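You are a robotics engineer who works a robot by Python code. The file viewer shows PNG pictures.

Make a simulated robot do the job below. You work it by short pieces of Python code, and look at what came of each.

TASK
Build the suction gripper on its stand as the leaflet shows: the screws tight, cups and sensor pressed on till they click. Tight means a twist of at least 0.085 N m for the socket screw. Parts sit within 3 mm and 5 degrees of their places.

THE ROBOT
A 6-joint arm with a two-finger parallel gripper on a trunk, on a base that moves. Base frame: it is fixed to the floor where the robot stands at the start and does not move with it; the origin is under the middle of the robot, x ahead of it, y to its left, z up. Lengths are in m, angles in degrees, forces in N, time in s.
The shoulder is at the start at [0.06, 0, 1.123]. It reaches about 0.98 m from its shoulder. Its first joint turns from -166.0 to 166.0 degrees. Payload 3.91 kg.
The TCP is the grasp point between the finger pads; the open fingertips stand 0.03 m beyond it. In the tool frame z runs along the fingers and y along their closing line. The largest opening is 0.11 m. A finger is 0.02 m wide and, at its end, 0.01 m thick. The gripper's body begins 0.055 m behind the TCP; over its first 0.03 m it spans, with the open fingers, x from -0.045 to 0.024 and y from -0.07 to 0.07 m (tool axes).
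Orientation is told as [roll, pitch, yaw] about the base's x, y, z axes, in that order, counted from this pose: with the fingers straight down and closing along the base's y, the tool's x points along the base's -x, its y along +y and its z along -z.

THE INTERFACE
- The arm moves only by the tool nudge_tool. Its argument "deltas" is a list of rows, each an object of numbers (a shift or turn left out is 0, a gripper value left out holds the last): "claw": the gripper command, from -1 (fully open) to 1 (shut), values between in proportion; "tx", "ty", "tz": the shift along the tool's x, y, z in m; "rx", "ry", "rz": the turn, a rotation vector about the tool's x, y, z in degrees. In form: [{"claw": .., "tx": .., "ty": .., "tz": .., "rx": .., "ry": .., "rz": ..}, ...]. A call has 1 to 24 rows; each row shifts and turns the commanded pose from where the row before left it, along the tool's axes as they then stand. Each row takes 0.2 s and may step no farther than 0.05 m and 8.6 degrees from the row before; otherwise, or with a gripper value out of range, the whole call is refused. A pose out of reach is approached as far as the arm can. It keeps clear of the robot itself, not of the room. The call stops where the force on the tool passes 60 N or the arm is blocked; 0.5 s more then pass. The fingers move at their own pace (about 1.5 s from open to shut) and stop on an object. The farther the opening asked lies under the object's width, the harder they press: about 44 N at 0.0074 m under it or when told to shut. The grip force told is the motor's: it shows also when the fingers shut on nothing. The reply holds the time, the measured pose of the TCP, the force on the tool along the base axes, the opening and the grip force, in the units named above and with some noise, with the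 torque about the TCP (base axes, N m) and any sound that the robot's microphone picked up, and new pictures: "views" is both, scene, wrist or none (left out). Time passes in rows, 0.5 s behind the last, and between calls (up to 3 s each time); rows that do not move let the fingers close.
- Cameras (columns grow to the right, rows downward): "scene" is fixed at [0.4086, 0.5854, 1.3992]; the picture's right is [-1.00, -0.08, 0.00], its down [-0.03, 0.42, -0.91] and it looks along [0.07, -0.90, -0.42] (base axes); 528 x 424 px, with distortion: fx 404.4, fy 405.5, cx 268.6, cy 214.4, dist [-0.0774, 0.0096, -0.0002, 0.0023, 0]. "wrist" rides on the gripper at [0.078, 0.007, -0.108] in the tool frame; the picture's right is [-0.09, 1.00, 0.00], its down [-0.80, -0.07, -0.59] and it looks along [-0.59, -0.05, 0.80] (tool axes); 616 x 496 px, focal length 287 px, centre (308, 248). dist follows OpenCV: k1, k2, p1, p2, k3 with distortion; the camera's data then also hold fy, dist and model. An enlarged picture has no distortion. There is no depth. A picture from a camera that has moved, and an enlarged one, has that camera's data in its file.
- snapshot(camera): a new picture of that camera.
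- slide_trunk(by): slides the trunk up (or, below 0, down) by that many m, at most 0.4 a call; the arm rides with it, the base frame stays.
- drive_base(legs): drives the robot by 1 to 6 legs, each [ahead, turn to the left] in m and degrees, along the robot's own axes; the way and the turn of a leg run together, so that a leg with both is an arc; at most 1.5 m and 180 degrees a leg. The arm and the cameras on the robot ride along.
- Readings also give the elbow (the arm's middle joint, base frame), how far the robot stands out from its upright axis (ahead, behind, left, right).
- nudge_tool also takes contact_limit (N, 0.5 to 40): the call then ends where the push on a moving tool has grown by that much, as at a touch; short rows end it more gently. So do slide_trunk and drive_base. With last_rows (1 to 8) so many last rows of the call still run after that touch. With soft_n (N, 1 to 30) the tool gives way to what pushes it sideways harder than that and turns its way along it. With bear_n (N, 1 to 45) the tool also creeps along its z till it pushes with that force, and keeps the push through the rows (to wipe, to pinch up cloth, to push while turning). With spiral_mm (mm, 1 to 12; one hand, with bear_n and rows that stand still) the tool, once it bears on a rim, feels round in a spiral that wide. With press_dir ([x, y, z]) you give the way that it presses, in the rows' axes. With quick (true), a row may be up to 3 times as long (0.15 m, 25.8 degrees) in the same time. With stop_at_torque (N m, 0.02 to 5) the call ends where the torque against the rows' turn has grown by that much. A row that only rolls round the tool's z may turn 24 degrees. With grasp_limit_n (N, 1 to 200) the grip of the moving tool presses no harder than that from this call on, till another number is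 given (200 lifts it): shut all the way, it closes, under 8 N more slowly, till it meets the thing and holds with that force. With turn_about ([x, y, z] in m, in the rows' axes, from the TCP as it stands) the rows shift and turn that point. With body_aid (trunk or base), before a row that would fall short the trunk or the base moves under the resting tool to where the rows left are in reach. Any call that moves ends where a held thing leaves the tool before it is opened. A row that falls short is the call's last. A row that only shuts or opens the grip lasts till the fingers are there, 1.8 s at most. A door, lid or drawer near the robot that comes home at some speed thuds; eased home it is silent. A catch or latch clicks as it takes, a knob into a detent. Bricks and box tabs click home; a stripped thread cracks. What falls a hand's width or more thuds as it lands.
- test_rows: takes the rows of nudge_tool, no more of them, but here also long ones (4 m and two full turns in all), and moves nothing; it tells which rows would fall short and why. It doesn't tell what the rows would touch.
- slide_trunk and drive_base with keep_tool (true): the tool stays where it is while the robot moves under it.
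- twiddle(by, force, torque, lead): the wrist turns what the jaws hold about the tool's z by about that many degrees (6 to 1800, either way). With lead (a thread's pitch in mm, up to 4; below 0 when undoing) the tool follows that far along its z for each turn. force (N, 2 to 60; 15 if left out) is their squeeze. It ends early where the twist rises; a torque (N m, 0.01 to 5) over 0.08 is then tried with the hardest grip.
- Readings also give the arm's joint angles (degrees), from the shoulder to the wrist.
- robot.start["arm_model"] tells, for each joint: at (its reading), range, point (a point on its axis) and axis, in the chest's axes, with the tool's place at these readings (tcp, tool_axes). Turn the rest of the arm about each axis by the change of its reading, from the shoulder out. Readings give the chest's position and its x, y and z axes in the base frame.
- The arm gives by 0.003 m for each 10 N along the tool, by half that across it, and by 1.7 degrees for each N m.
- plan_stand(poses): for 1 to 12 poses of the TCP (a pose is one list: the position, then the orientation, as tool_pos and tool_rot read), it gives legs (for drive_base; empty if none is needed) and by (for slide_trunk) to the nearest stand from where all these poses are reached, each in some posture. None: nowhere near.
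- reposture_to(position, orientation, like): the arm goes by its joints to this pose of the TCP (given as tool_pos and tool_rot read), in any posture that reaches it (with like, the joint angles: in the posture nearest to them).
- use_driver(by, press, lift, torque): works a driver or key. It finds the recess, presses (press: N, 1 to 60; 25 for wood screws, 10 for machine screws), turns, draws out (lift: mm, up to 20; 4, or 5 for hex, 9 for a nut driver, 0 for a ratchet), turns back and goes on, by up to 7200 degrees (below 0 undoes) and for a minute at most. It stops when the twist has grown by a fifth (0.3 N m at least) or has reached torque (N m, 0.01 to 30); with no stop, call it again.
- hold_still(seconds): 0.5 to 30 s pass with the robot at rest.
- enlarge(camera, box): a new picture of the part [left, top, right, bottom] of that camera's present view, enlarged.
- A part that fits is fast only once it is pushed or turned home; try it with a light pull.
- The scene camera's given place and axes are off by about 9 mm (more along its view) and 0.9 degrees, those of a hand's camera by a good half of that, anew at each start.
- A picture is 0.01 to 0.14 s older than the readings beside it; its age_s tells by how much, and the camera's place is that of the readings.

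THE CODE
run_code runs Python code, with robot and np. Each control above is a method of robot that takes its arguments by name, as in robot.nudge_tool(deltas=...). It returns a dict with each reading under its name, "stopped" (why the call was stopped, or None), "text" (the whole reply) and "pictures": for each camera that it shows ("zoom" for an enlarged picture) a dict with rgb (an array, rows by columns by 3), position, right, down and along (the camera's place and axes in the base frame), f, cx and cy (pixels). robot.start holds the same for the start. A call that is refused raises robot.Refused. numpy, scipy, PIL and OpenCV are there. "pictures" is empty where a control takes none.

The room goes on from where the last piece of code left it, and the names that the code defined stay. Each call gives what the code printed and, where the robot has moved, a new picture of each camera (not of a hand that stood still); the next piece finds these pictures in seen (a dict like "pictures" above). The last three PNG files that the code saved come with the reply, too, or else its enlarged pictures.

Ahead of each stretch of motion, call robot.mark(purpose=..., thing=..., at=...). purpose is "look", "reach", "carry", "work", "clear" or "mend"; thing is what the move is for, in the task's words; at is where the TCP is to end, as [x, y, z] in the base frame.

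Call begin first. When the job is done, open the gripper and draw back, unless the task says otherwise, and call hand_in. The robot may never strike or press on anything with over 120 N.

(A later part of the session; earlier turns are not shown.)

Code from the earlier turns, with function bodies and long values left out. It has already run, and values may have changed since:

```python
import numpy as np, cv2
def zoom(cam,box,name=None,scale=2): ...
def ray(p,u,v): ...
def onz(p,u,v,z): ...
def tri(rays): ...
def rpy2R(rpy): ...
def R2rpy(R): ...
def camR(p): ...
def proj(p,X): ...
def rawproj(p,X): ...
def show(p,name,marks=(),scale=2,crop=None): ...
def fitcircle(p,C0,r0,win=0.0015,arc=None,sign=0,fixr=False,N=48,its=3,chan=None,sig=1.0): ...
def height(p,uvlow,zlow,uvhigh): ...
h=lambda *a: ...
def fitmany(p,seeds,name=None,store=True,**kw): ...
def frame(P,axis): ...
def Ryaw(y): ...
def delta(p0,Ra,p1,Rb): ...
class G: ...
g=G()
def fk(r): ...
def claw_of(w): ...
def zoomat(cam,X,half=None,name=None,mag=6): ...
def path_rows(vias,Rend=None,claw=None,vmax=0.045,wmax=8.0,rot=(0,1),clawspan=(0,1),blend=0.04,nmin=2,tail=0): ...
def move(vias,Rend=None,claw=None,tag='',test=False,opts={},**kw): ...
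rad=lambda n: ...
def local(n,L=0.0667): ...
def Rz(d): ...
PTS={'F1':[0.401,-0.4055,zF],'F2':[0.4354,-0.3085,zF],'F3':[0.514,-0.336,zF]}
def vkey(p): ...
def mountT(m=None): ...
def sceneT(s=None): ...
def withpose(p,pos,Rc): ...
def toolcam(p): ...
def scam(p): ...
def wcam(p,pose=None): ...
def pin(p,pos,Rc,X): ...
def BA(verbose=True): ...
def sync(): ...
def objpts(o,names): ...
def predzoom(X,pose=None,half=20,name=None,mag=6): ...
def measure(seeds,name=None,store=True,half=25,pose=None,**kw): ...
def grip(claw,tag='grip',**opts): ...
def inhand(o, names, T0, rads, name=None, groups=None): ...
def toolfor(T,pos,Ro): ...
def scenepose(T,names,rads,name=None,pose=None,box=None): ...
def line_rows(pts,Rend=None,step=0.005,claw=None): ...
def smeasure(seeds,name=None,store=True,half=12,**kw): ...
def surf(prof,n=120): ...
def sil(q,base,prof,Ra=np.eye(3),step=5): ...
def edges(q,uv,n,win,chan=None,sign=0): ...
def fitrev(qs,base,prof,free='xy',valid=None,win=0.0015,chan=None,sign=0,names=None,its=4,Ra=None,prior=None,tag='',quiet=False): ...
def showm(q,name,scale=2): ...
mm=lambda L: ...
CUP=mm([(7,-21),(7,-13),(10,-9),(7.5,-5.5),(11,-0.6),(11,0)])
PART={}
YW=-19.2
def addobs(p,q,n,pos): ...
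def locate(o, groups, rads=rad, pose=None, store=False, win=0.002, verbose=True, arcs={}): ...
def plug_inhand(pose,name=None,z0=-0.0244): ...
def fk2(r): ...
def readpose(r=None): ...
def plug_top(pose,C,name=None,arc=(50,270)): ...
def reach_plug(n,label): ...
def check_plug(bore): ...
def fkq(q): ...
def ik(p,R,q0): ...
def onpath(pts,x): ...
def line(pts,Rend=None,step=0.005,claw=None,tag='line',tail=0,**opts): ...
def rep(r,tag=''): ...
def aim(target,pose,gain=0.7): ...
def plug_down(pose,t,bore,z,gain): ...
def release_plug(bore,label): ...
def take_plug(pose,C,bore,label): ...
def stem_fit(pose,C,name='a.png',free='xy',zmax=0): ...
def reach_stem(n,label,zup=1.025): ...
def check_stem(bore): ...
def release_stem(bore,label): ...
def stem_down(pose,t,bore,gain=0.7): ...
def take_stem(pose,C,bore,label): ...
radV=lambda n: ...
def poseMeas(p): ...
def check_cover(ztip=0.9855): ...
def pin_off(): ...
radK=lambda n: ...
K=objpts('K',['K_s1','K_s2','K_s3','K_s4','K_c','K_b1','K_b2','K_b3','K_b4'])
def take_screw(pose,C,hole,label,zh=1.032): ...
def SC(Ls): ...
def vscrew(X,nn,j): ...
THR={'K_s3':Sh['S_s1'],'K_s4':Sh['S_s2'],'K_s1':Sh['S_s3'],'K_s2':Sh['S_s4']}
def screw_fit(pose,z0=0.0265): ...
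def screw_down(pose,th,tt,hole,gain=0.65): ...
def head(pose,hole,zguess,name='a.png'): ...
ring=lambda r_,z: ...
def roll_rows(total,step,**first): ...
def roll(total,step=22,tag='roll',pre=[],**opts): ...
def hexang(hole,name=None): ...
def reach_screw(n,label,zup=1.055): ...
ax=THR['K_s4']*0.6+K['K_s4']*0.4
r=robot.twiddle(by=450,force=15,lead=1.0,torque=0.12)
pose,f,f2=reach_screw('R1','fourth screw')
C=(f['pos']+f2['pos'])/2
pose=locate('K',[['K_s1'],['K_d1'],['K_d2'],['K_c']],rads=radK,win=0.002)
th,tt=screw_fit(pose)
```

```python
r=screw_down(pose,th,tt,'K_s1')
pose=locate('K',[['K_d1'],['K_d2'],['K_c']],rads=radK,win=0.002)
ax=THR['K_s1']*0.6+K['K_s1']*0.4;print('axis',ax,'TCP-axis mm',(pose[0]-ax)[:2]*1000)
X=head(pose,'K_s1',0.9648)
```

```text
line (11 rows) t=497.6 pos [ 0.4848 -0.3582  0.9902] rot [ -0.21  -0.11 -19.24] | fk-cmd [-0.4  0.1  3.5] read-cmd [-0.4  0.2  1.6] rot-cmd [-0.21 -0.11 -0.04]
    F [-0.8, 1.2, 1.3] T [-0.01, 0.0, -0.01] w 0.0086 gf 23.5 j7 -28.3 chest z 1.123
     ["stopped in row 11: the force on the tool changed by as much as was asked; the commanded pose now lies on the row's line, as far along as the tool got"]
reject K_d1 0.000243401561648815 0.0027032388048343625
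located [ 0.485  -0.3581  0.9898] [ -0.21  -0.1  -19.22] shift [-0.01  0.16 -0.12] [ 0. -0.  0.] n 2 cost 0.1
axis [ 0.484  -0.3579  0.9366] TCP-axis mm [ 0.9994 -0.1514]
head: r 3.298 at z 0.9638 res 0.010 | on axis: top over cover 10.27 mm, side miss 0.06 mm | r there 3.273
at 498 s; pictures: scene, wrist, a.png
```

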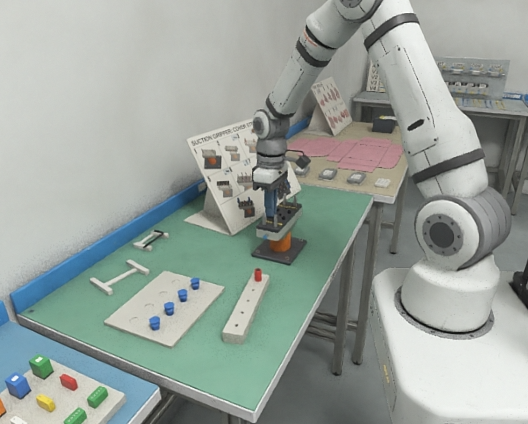

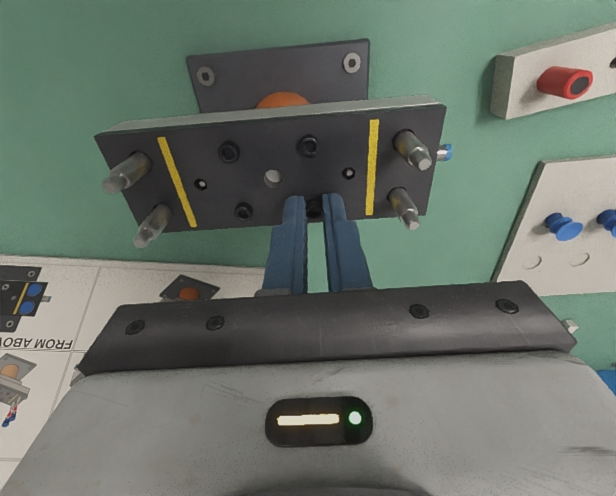

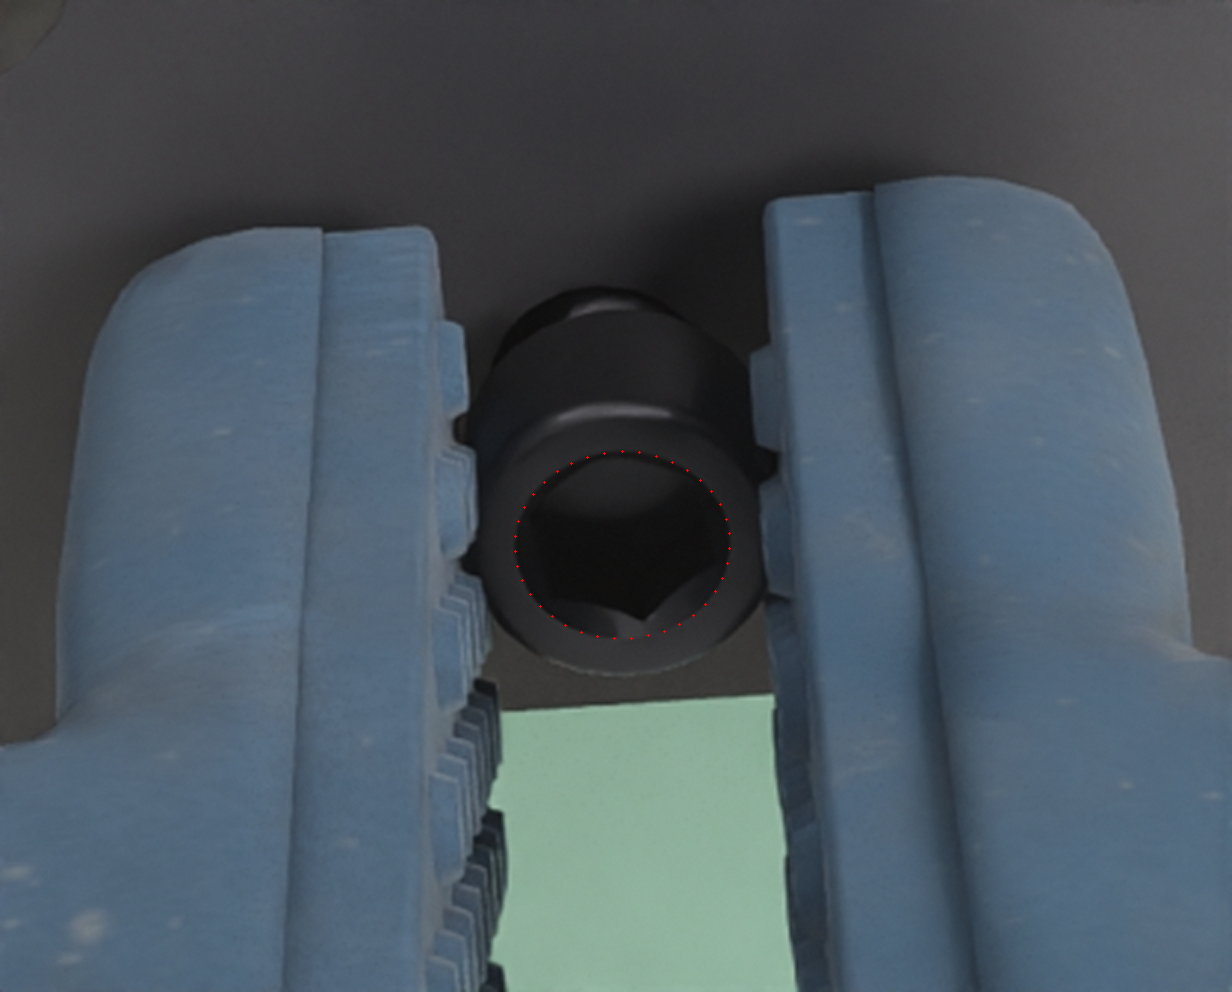

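```python
robot.mark(purpose='work',thing='turn the fourth screw tight',at=[ax[0],ax[1],0.9875])
r=grip(claw_of(0.015))
r=line([np.array([ax[0],ax[1],0.9903])-(pose[0]-g.p)],g.R,step=0.005)
pose=locate('K',[['K_d1'],['K_d2'],['K_c']],rads=radK,win=0.002);print('TCP-axis mm',(pose[0]-ax)[:2]*1000)
assert np.linalg.norm((pose[0]-ax)[:2])<0.0008 and pose[0][2]>0.9893
r=robot.twiddle(by=1700,force=15,lead=1.0,torque=0.12)
print(r['text']);g.last=r
pose=readpose();g.p,g.R=pose[0].copy(),pose[1].copy()
pose=locate('K',[['K_d1'],['K_d2'],['K_c']],rads=radK,win=0.002)
print('TCP-axis mm',(pose[0]-ax)[:2]*1000)
X=head(pose,'K_s1',0.9618)
```

```text
grip t=498.2 pos [ 0.4847 -0.358   0.9893] rot [ -0.16  -0.02 -19.24] | fk-cmd [-0.6  0.3 -0.6] read-cmd [-0.2  0.3 -2. ] rot-cmd [-0.16 -0.02 -0.04]
    F [-0.5, 0.0, -0.1] T [0.01, 0.0, -0.01] w 0.0144 gf 0.1 j7 -28.3 chest z 1.123
     ['mean force: [0.15, 0.11, 0.64]']
line (1 rows) t=498.8 pos [ 0.4838 -0.3583  0.9906] rot [ -0.21  -0.11 -19.24] | fk-cmd [-0.4 -0.2  0.2] read-cmd [-0.5 -0.  -0.9] rot-cmd [-0.21 -0.11 -0.04]
    F [-0.4, -0.2, -0.2] T [0.0, 0.0, 0.02] w 0.0144 gf 0.1 j7 -28.4 chest z 1.123
located [ 0.4842 -0.3582  0.9905] [ -0.21  -0.1  -19.19] shift [0.16 0.16 0.05] [-0.01  0.    0.05] n 3 cost 0.4
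TCP-axis mm [ 0.1236 -0.2195]
clock: 565.2
tool_pos: [0.4843, -0.3573, 0.9873]
tool_rot: [-0.1, 0.2, 159.3]
contact_force: [0.2, -0.1, 0.3]
mean force: [-0.25, 0.12, 0.18]
wrist_torque: [0.0, -0.01, 0.0]
gripper_width: 0.0155
grip_force: 0.0
joint angles: [47.9, 28.2, 0.0, 113.3, 0.2, 38.4, 152.6]
elbow: [0.3096, -0.1669, 1.4541]
trunk travel left (down, up): [-0.548, 0.062]
robot x, y, heading: [0.1, 0.0001, -0.0]
stands out: [0.481, 0.26, 0.263, 0.418]
chest position: [0.0996, 0.0009, 1.123]
chest axes: [[1.0, 0.0, -0.0001], [0.0, 1.0, 0.0], [0.0001, 0.0, 1.0]]
fingers rolled: 1260.0
strokes: 8
reject K_d1 0.000558060155548008 0.0038740237590677673
reject K_c 0.0004972800760905086 0.0064096069796749445
located [ 0.4839 -0.358   0.9873] [ -0.1    0.17 159.32] shift [ 0.3  -0.4  -0.16] [-0.   -0.    0.01] n 1 cost 0.4
TCP-axis mm [-0.087  -0.0261]
head: r 3.294 at z 0.9598 res 0.017 | on axis: top over cover 6.34 mm, side miss 0.00 mm | r there 3.267
at 565 s; pictures: scene, wrist, a.png
```

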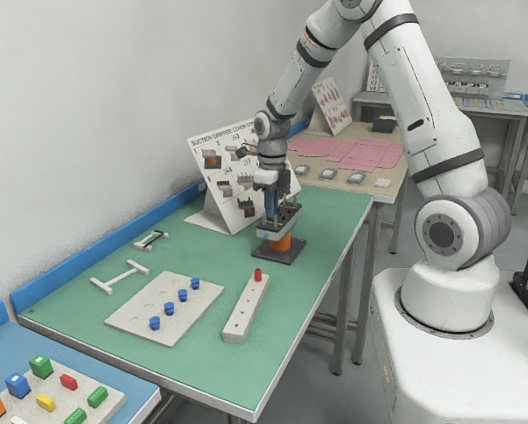

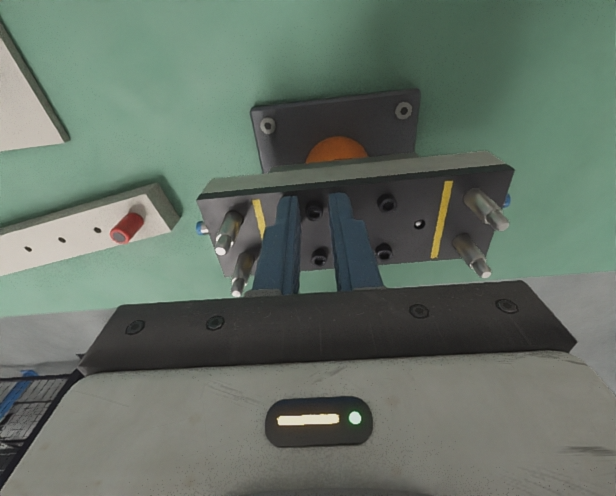

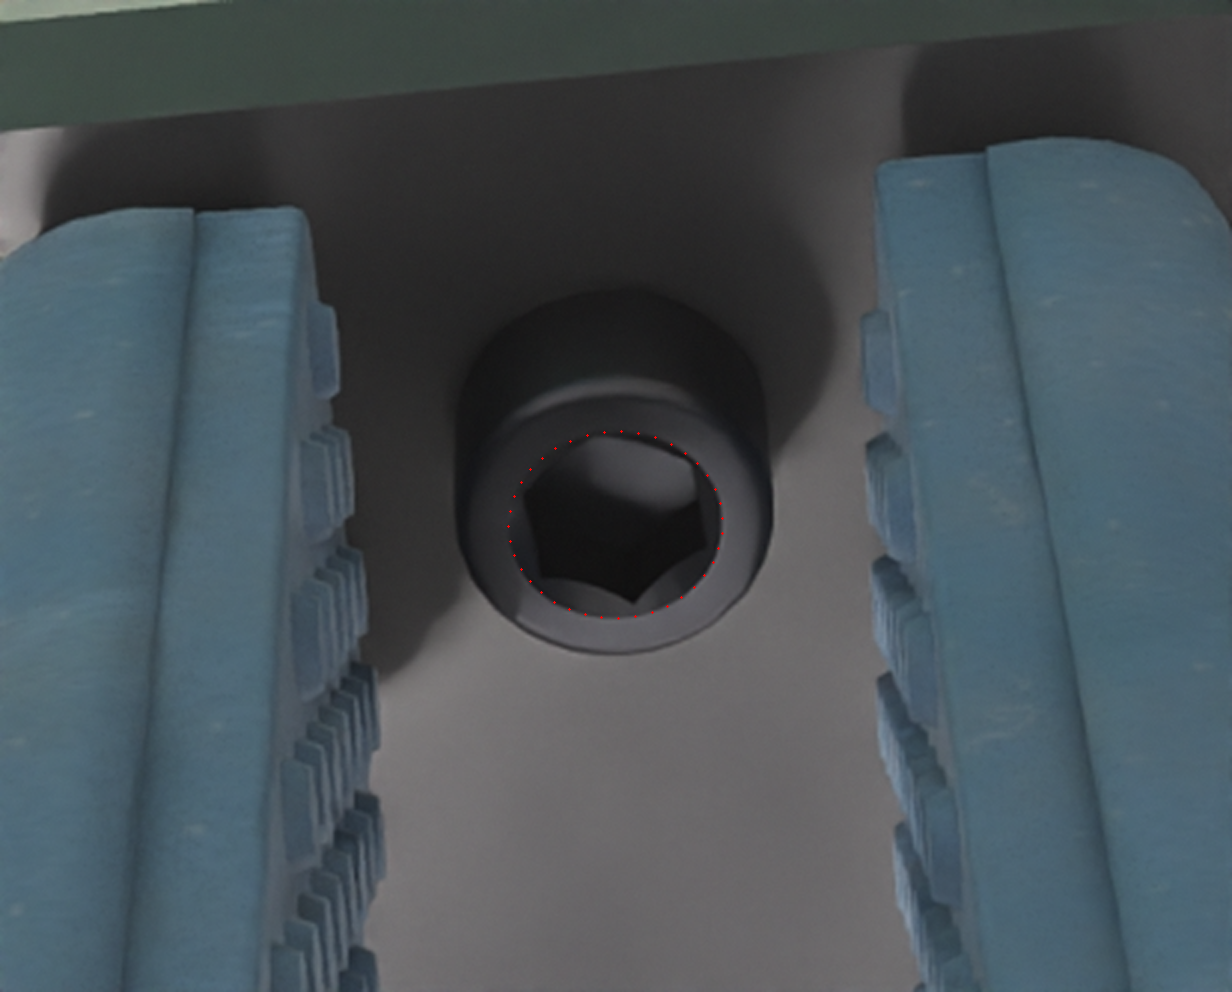

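```python
r=robot.twiddle(by=450,force=15,lead=1.0,torque=0.12)
print(r['text']);g.last=r
pose=readpose();g.p,g.R=pose[0].copy(),pose[1].copy()
pose=locate('K',[['K_d1'],['K_d2'],['K_c']],rads=radK,win=0.002)
print('TCP-axis mm',(pose[0]-ax)[:2]*1000)
X=head(pose,'K_s1',0.9606);a1=hexang('K_s1','b.png')
```

```text
clock: 607.9
tool_pos: [0.4837, -0.3566, 0.9869]
tool_rot: [0.1, 0.0, -84.5]
contact_force: [0.5, 0.4, -0.3]
mean force: [-0.07, 0.18, -0.01]
wrist_torque: [-0.02, -0.02, -0.03]
gripper_width: 0.0155
grip_force: 0.0
joint angles: [47.7, 28.1, 0.0, 113.3, 0.0, 38.5, 36.8]
elbow: [0.3094, -0.1637, 1.4606]
trunk travel left (down, up): [-0.548, 0.062]
robot x, y, heading: [0.1, 0.0001, -0.0]
stands out: [0.444, 0.26, 0.263, 0.417]
chest position: [0.0996, 0.0009, 1.123]
chest axes: [[1.0, 0.0, -0.0001], [0.0, 1.0, 0.0], [0.0001, 0.0, 1.0]]
fingers rolled: 424.0
strokes: 5
stopped: the twist at the wrist rose to the torque asked for
reject K_d2 0.00031972821610405135 0.003435456008865754
reject K_c 0.0007074956314636676 0.005829691904356621
located [ 0.4842 -0.3569  0.988 ] [  0.05  -0.03 -84.51] shift [ 0.05  0.23 -0.09] [ 0. -0. -0.] n 1 cost 0.1
TCP-axis mm [0.135  1.0326]
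head: r 3.324 at z 0.9606 res 0.055 | on axis: top over cover 6.27 mm, side miss 0.12 mm | r there 3.318
hex vertex at 35.0 deg (mod 60), score 16.8 / median 5.8; hand yaw -84.5
at 608 s; pictures: scene, wrist, a.png, b.png
```

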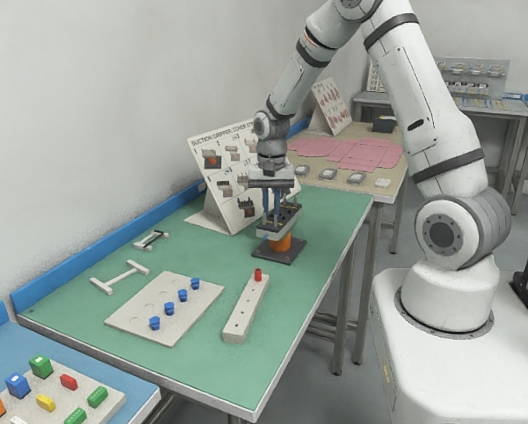

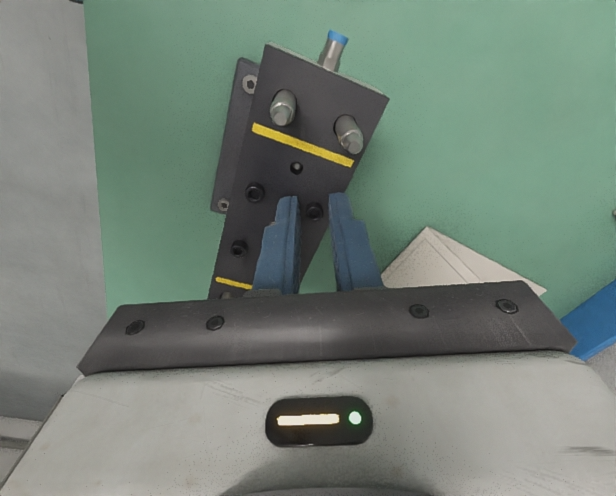

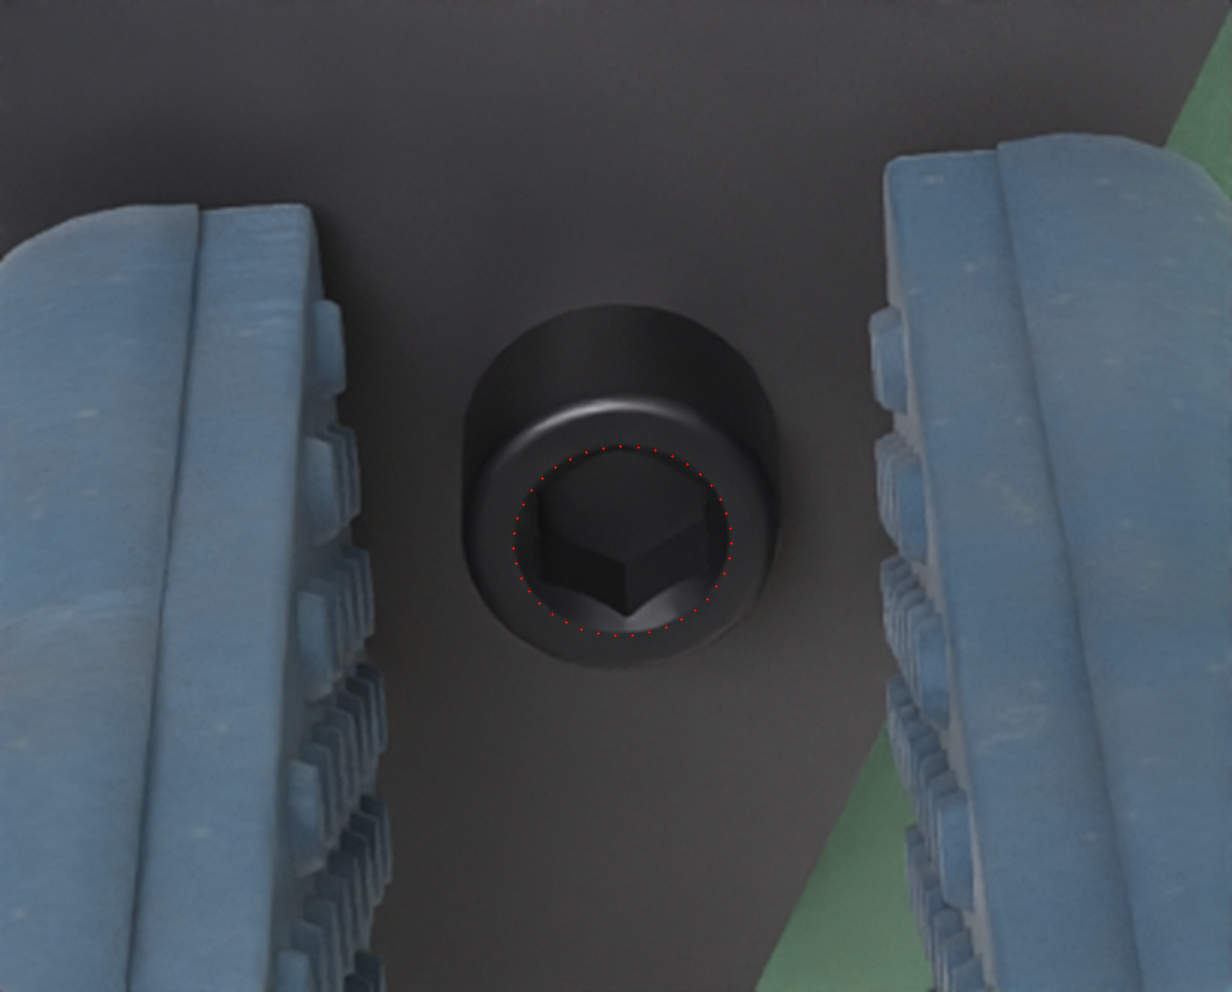

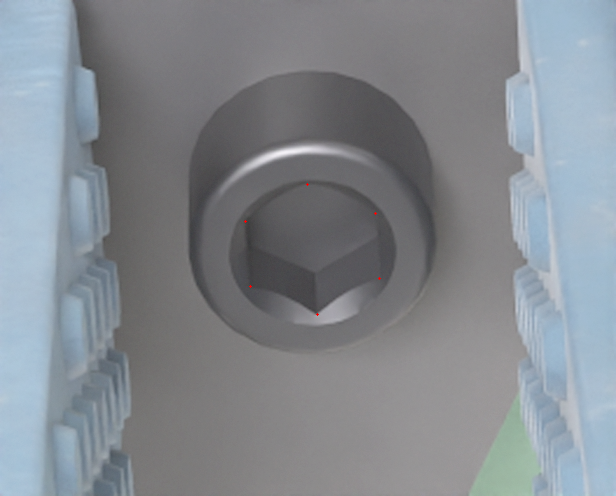

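```python
print(CUP);print({k:v for k,v in PART.items() if k[0] in 'CN'});print({k:v for k,v in PTS.items() if k[0] in 'CN'})
zc={}
for n in ['C1','C2','C3','C4']:
    zc[n]=zoomat('scene',np.array([PART[n]-[0,0,0.01]])-g.sc[:3],mag=12)
show(scam(zc['C1']),'a.png',[],scale=2)
show(scam(zc['C4']),'b.png',[],scale=2)
zN=zoomat('scene',np.array([PART['N']-[0,0,0.014]])-g.sc[:3],mag=12)
show(scam(zN),'c.png',[],scale=2)
```

```text
[(0.007, -0.021), (0.007, -0.013), (0.01, -0.009), (0.0075, -0.0055), (0.011, -0.0006), (0.011, 0.0)]
{'C1': array([ 0.6913, -0.0278,  0.8772]), 'C2': array([ 0.6763, -0.0755,  0.8772]), 'C3': array([ 0.6602, -0.1228,  0.8772]), 'C4': array([ 0.6437, -0.1698,  0.8772]), 'N': array([ 0.5019, -0.1885,  0.9006])}
{'C2': [np.float64(0.676374477342171), np.float64(-0.07458267757382184), np.float64(0.8783848312923894)], 'C4': [np.float64(0.643701991775518), np.float64(-0.16867245301367984), np.float64(0.8783832224111201)]}
at 608 s; pictures: a.png, b.png, c.png
```

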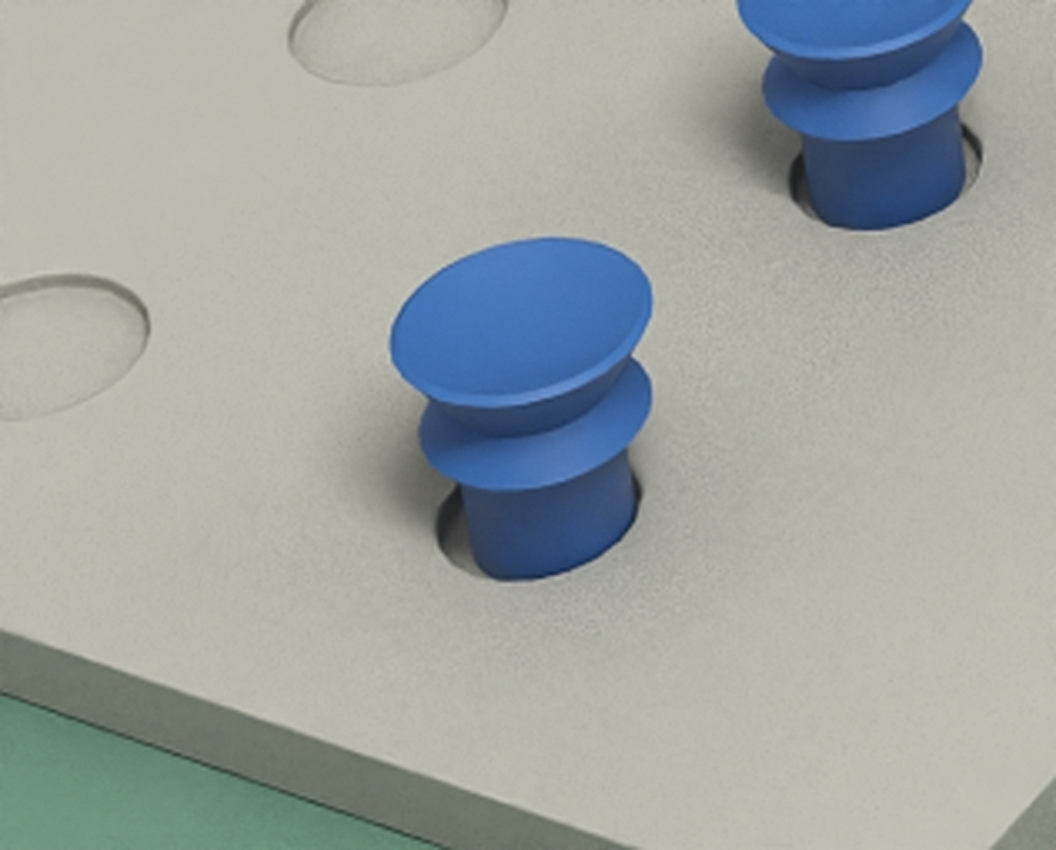

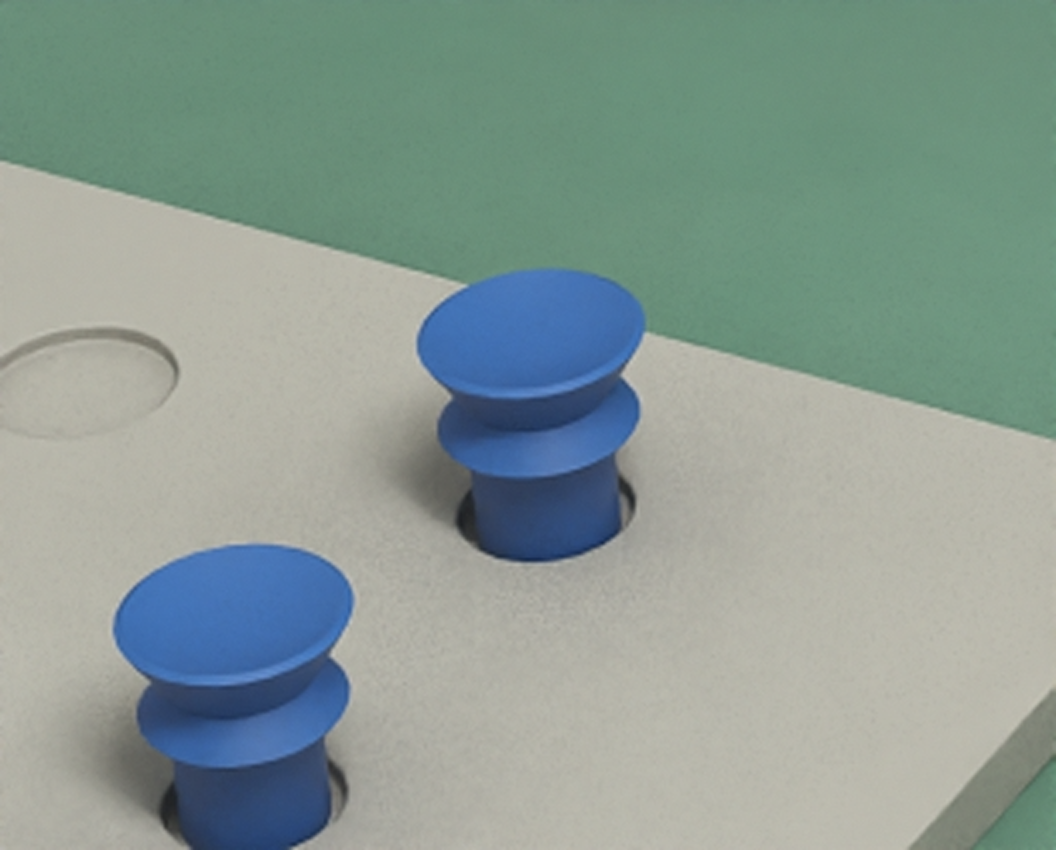

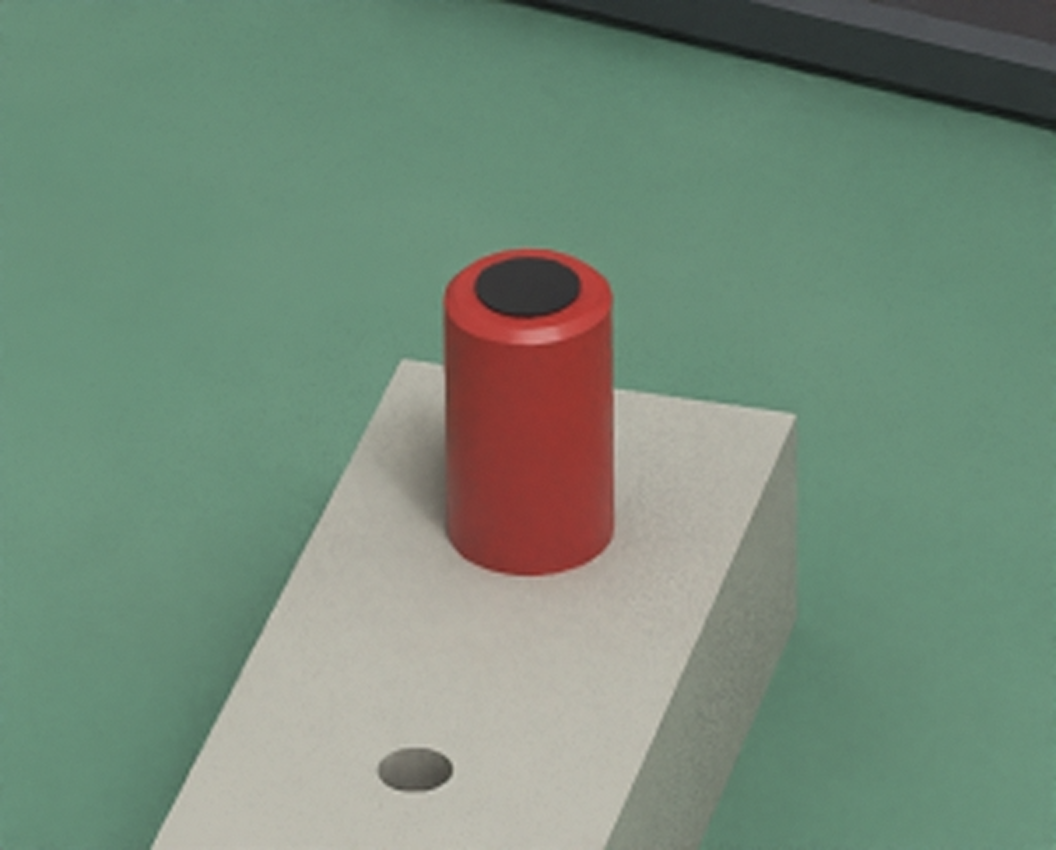

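```python
BL=[-1,0,1]
qc={n:scam(zc[n]) for n in zc}
for n in ['C1','C2','C3','C4']:
    q=qc[n];C=PART[n]+[0,0.001,0.0011]
    f=fitcircle(q,C,0.011,win=0.0012,N=72,chan=BL,sign=-1,arc=(160,380))
    print(n,np.round(f['C'],5),f['r'],f['res'])
    q['_f']=f
show(qc['C1'],'a.png',[(qc['C1']['_f']['ring'],(255,0,0))],scale=2)
```

```text
C1 [ 0.6914 -0.0271  0.8783] 0.010933525407084825 2.6103519818383193e-05
C2 [ 0.6765 -0.0746  0.8783] 0.010924694075330081 3.2530348504073055e-05
C3 [ 0.6603 -0.1219  0.8783] 0.010923244704135283 2.8842429140489914e-05
C4 [ 0.6438 -0.1687  0.8783] 0.010897854346545737 3.921773639284972e-05
at 608 s; pictures: a.png
```

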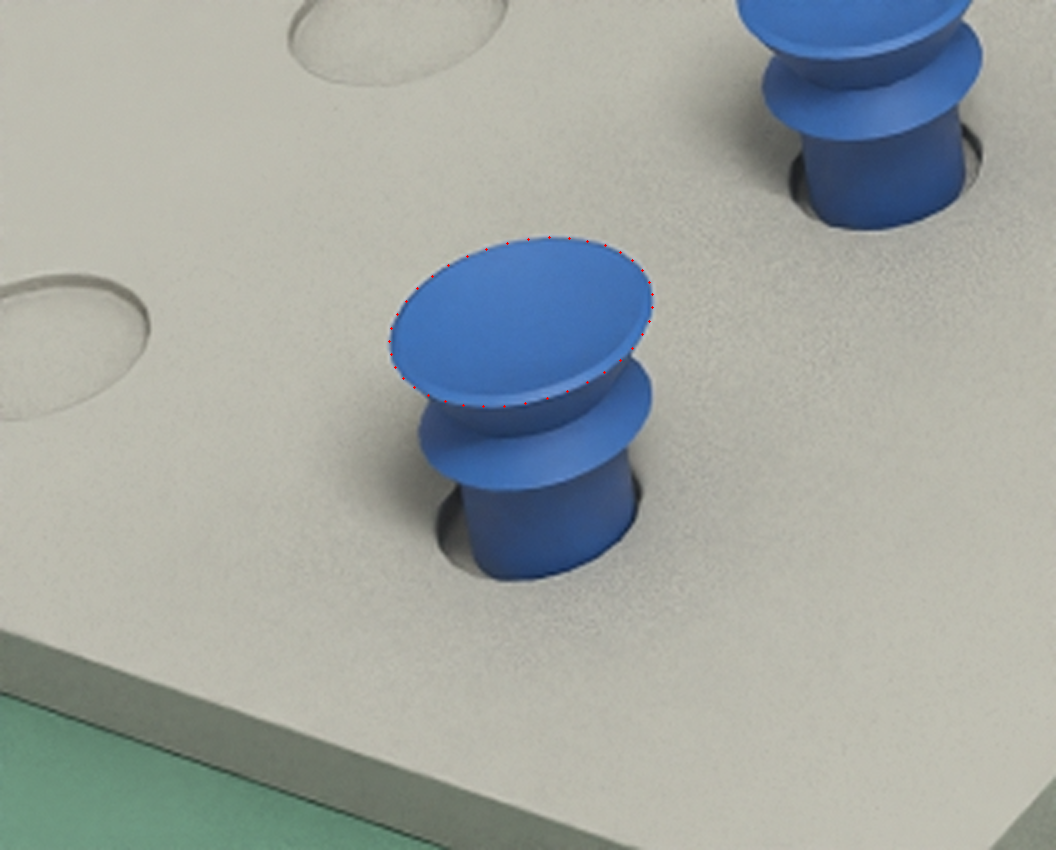

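```python
CUPS={n:qc[n]['_f']['C'].copy() for n in qc}
for n in ['C1','C3','C4']:
    q=qc[n];C=CUPS[n]
    f=fitcircle(q,C-[0,0,0.0095],0.0099,win=0.0012,N=72,arc=(-5,215))
    o,d=ray(q,*f['uv']);t=((C-o)[:2]@d[:2])/(d[:2]@d[:2]);X=o+t*d
    print(n,'bellows z',(X-C)*1000,'r',f['r']*1000,f['res']*1000);q['_b']=f
CUP=[(0.0070,-0.022),(0.0070,-0.0125),(0.0099,-0.0098),(0.0099,-0.0094),(0.0070,-0.006),(0.0109,-0.0003),(0.0109,0.0002)]
q=qc['C1'];q['_marks']=[]
X,nn=sil(q,CUPS['C1'],CUP);show(q,'a.png',[(proj(q,CUPS['C1']+X),(255,0,0)),(q['_b']['ring'],(0,255,0))],scale=2)
```

```text
C1 bellows z [  0.0068   0.0031 -10.0125] r 9.744302061131869 0.03146328280321034
C3 bellows z [  0.014    0.0048 -10.0179] r 9.71847722637219 0.032970977407510184
C4 bellows z [  0.0544   0.0165 -10.0438] r 9.728821308287733 0.03675294111580695
at 608 s; pictures: a.png
```

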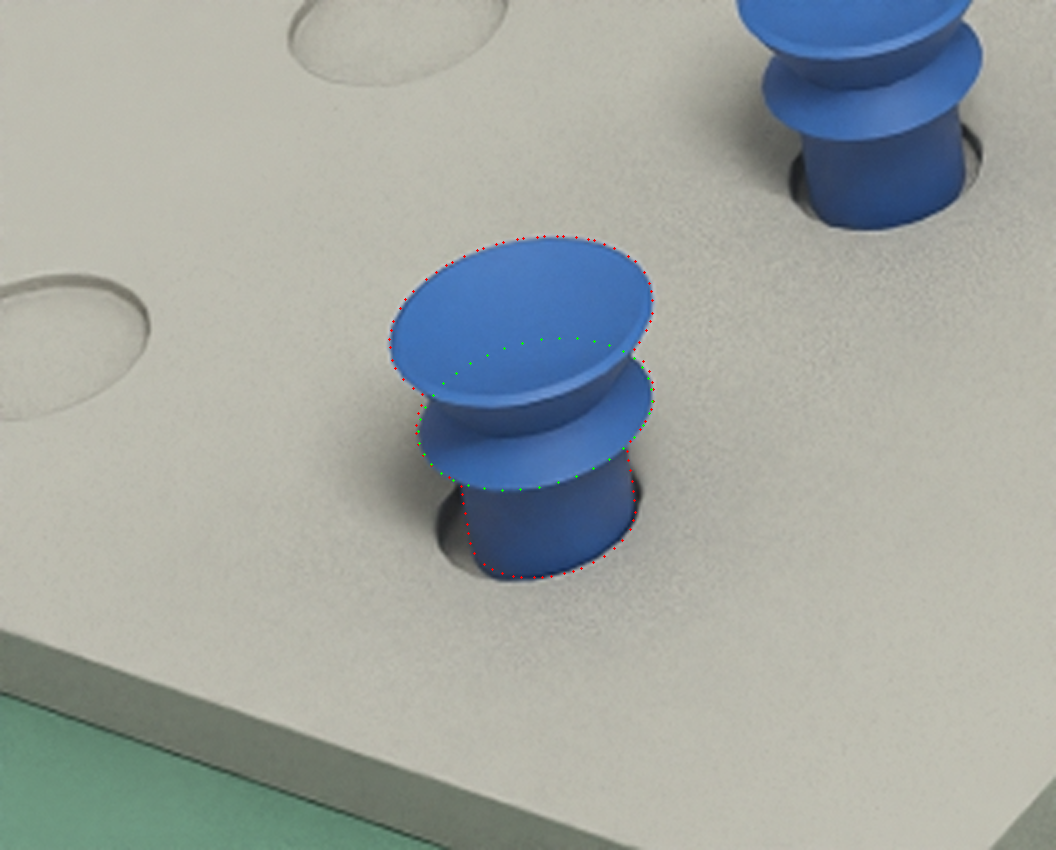

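```python
CUP=[(0.0070,-0.0235),(0.0070,-0.0128),(0.00975,-0.0101),(0.00975,-0.0099),(0.0070,-0.0065),(0.0109,-0.0002),(0.0109,0.0001)]
def reach_cup(n,label,zup=1.055,pre=[]):
    P=CUPS[n]
    robot.mark(purpose='reach',thing=label,at=[P[0],P[1],0.8955])
    mid=g.p[:2]+(P[:2]-g.p[:2])*0.45
    r=move(pre+[[g.p[0],g.p[1],zup],[mid[0],mid[1],zup-0.005],[P[0],P[1],0.975],[P[0],P[1],0.9145]],Ryaw(YW),claw_of(0.033),rot=(0.05,0.9),clawspan=(0.25,0.9),blend=0.035,wmax=8.4)
    pose=readpose();print('pose',pose[0],R2rpy(pose[1]))
    p,q=predzoom(np.array([P,P-[0,0,0.022]]),pose=pose,mag=6,half=32)
    f=fitrev(q,P,CUP,'xy',chan=BL,sign=-1,win=0.003,valid=lambda X,nn,j:X[:,2]>-0.020,tag='wrist')
    qs=qc[n];qs['_marks']=[]
    f2=fitrev([q,qs],f['pos'],CUP,'xyz',chan=BL,sign=-1,win=0.001,valid=lambda X,nn,j:X[:,2]>-0.020,tag='both')
    show(q,'a.png',q['_marks'],scale=2)
    return pose,f,f2,q
pose,f,f2,q=reach_cup('C4','first cup')
```

```text
(13 rows) t=611.1 pos [ 0.6426 -0.1698  0.9137] rot [  0.11   0.4  -19.26] | fk-cmd [-1.2 -1.2 -0.8] read-cmd [-0.4 -0.7 -1.3] rot-cmd [ 0.11  0.4  -0.06]
    F [-1.0, -0.3, -0.4] T [-0.04, -0.03, -0.03] w 0.0328 gf 0.0 j7 -0.3 chest z 1.1231
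pose [ 0.6432 -0.1695  0.9137] [  0.112    0.3322 -19.29  ]
wrist [ 0.6438 -0.1684  0.8783] shift [-0.01  0.25  0.  ] dr 0.00 tilt [-0.  0.] res mm [0.02] n [107]
both [ 0.6437 -0.1684  0.8784] shift [-0.05  0.02  0.11] dr -0.00 tilt [0. 0.] res mm [0.02, 0.05] n [106, 62]
at 611 s; pictures: scene, wrist, a.png
```

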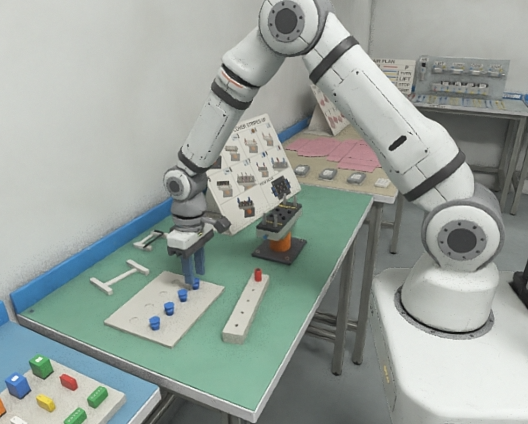

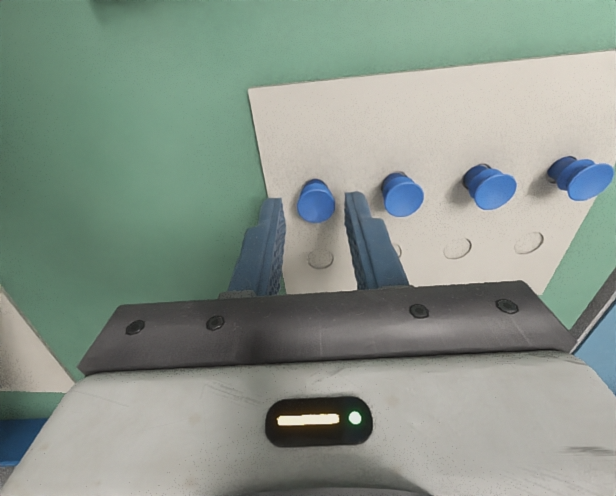

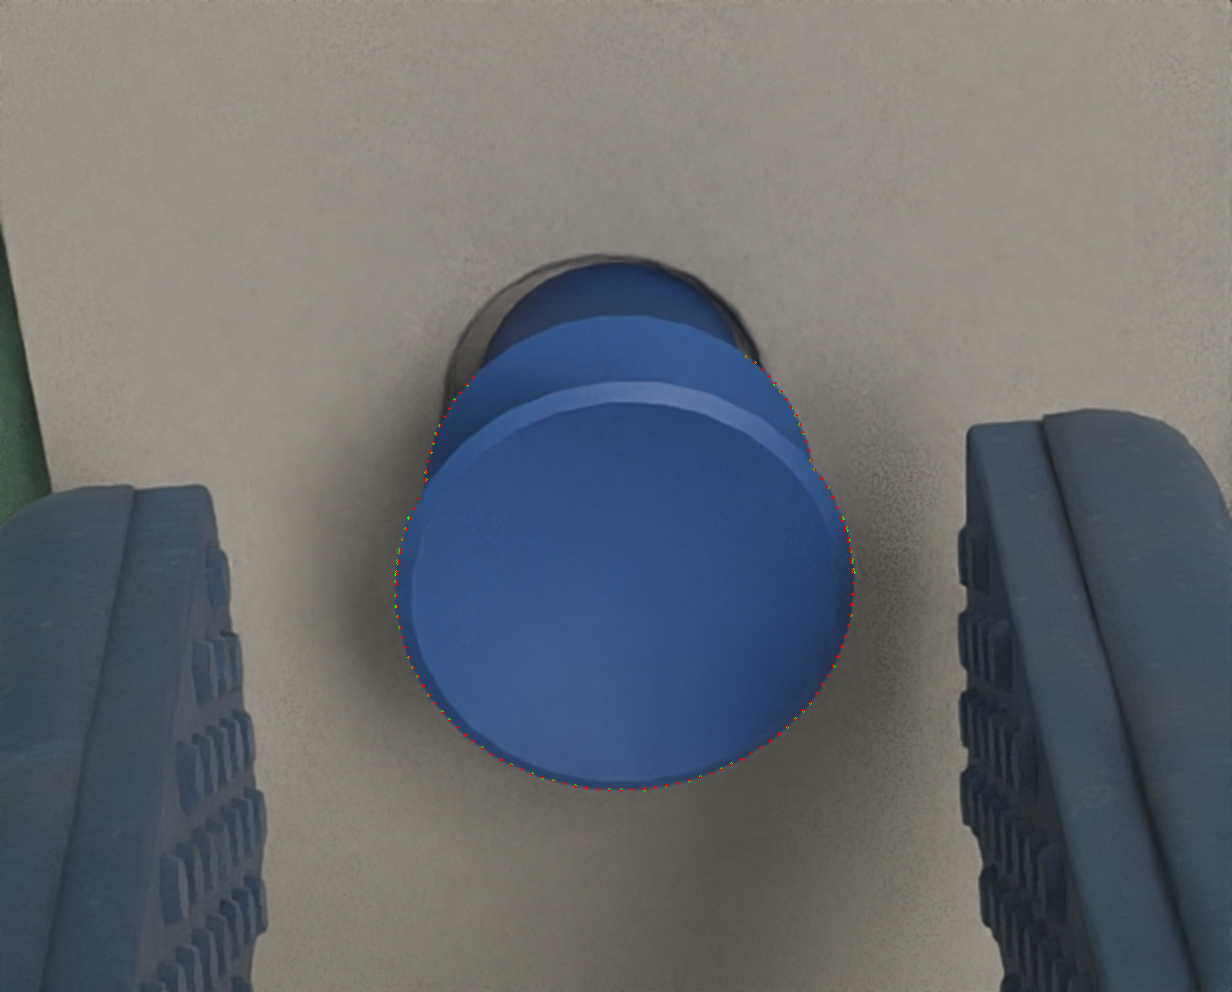

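```python
C=f2['pos']
r=line([aim([C[0],C[1],C[2]+0.0165],pose,0.65)],Ryaw(YW),contact_limit=4)
r=grip(1.0,grasp_limit_n=30)
pose=readpose();print(pose[0],R2rpy(pose[1]))
p,q=predzoom(np.array([C,C-[0,0,0.022]]),pose=pose,mag=6,half=32,name='a.png')
```

```text
line (4 rows) t=612.4 pos [ 0.6448 -0.1678  0.8951] rot [  0.1    0.31 -19.27] | fk-cmd [ 0.7  0.1 -0.4] read-cmd [ 0.8 -0.1 -2. ] rot-cmd [ 0.1   0.31 -0.07]
    F [-0.2, 0.2, -0.2] T [0.02, -0.01, -0.02] w 0.0328 gf 0.1 j7 0.0 chest z 1.1231
grip t=614.1 pos [ 0.6446 -0.1679  0.8957] rot [  0.3   -0.08 -19.31] | fk-cmd [ 0.5 -0.1  0.2] read-cmd [ 1.  -0.1 -1.5] rot-cmd [ 0.3  -0.08 -0.11]
    F [-0.2, -0.7, 0.8] T [0.0, 0.03, 0.05] w 0.0202 gf 26.7 j7 -0.4 chest z 1.123
     ['mean force: [0.11, -0.21, 0.13]']
[ 0.6449 -0.168   0.8952] [  0.3407  -0.0686 -19.2884]
at 614 s; pictures: scene, wrist, a.png
```

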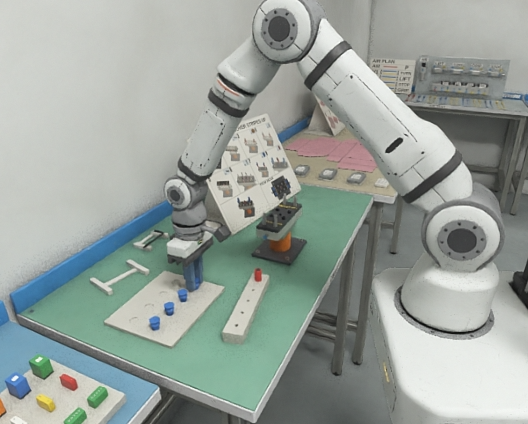

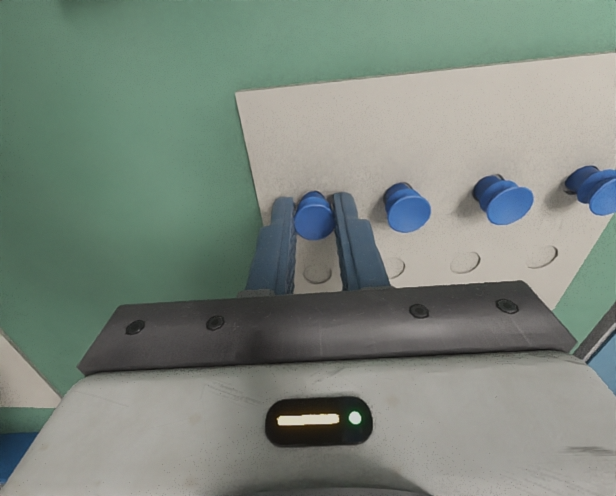

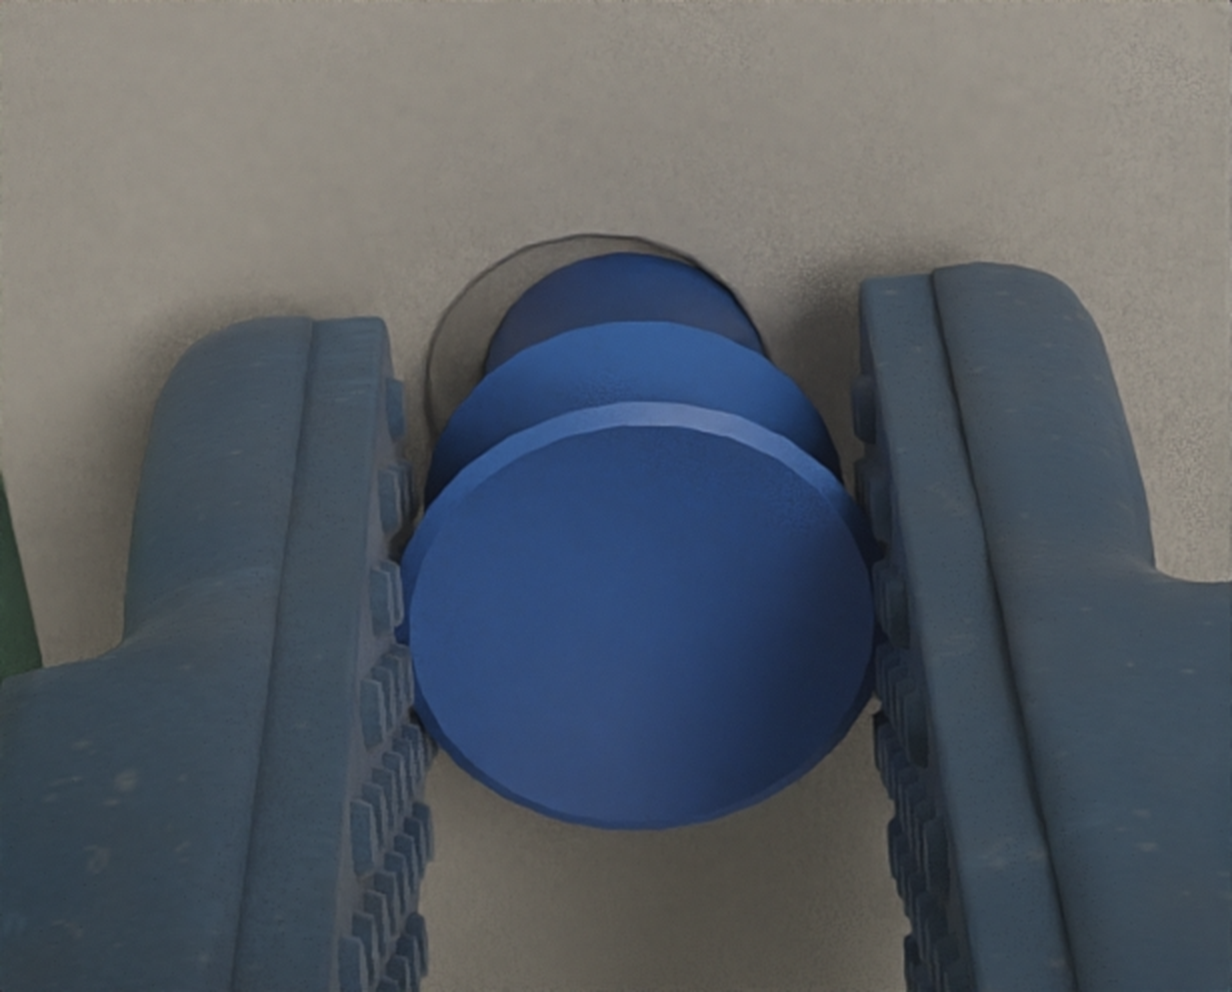

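```python
def carry_cup(hole,label,zh=1.047,zc_=1.062):
    T=K[hole]
    robot.mark(purpose='carry',thing=label+' onto its stem',at=[T[0],T[1],1.016])
    mid=g.p[:2]+(T[:2]-g.p[:2])*((-0.262-g.p[1])/(T[1]-g.p[1]))
    r=move([[g.p[0],g.p[1],0.97],[mid[0],mid[1],zc_],[T[0],T[1],zc_],[T[0],T[1],zh]],Ryaw(YW),blend=0.035)
    return r
r=carry_cup('K_b3','first cup')
pose=locate('K',[['K_d1'],['K_d2'],['K_c']],rads=radK,win=0.002)
Ct=pose[0]+pose[1]@[0.001,0,0.0168]
pw,qw=predzoom(np.array([Ct,K['K_b3']]),pose=pose,mag=6,half=30,name='a.png')
zs=zoomat('scene',np.array([Ct-[0,0,0.035]])-g.sc[:3],mag=10);qs=scam(zs);show(qs,'b.png',[],scale=2)
```

```text
(13 rows) t=617.1 pos [ 0.454  -0.4403  1.0461] rot [  0.06   0.23 -19.23] | fk-cmd [ 1.  -0.6 -0.9] read-cmd [ 0.8 -1.  -2.4] rot-cmd [ 0.06  0.23 -0.03]
    F [-0.6, 0.2, -0.4] T [-0.03, -0.01, 0.01] w 0.0202 gf 26.2 j7 -36.9 chest z 1.1231
reject K_d1 0.00025220163282184296 0.0024592655269296227
located [ 0.4541 -0.4402  1.0457] [  0.13   0.26 -19.27] shift [-0.05  0.15 -0.07] [-0.    0.    0.01] n 2 cost 0.1
at 617 s; pictures: scene, wrist, a.png, b.png
```

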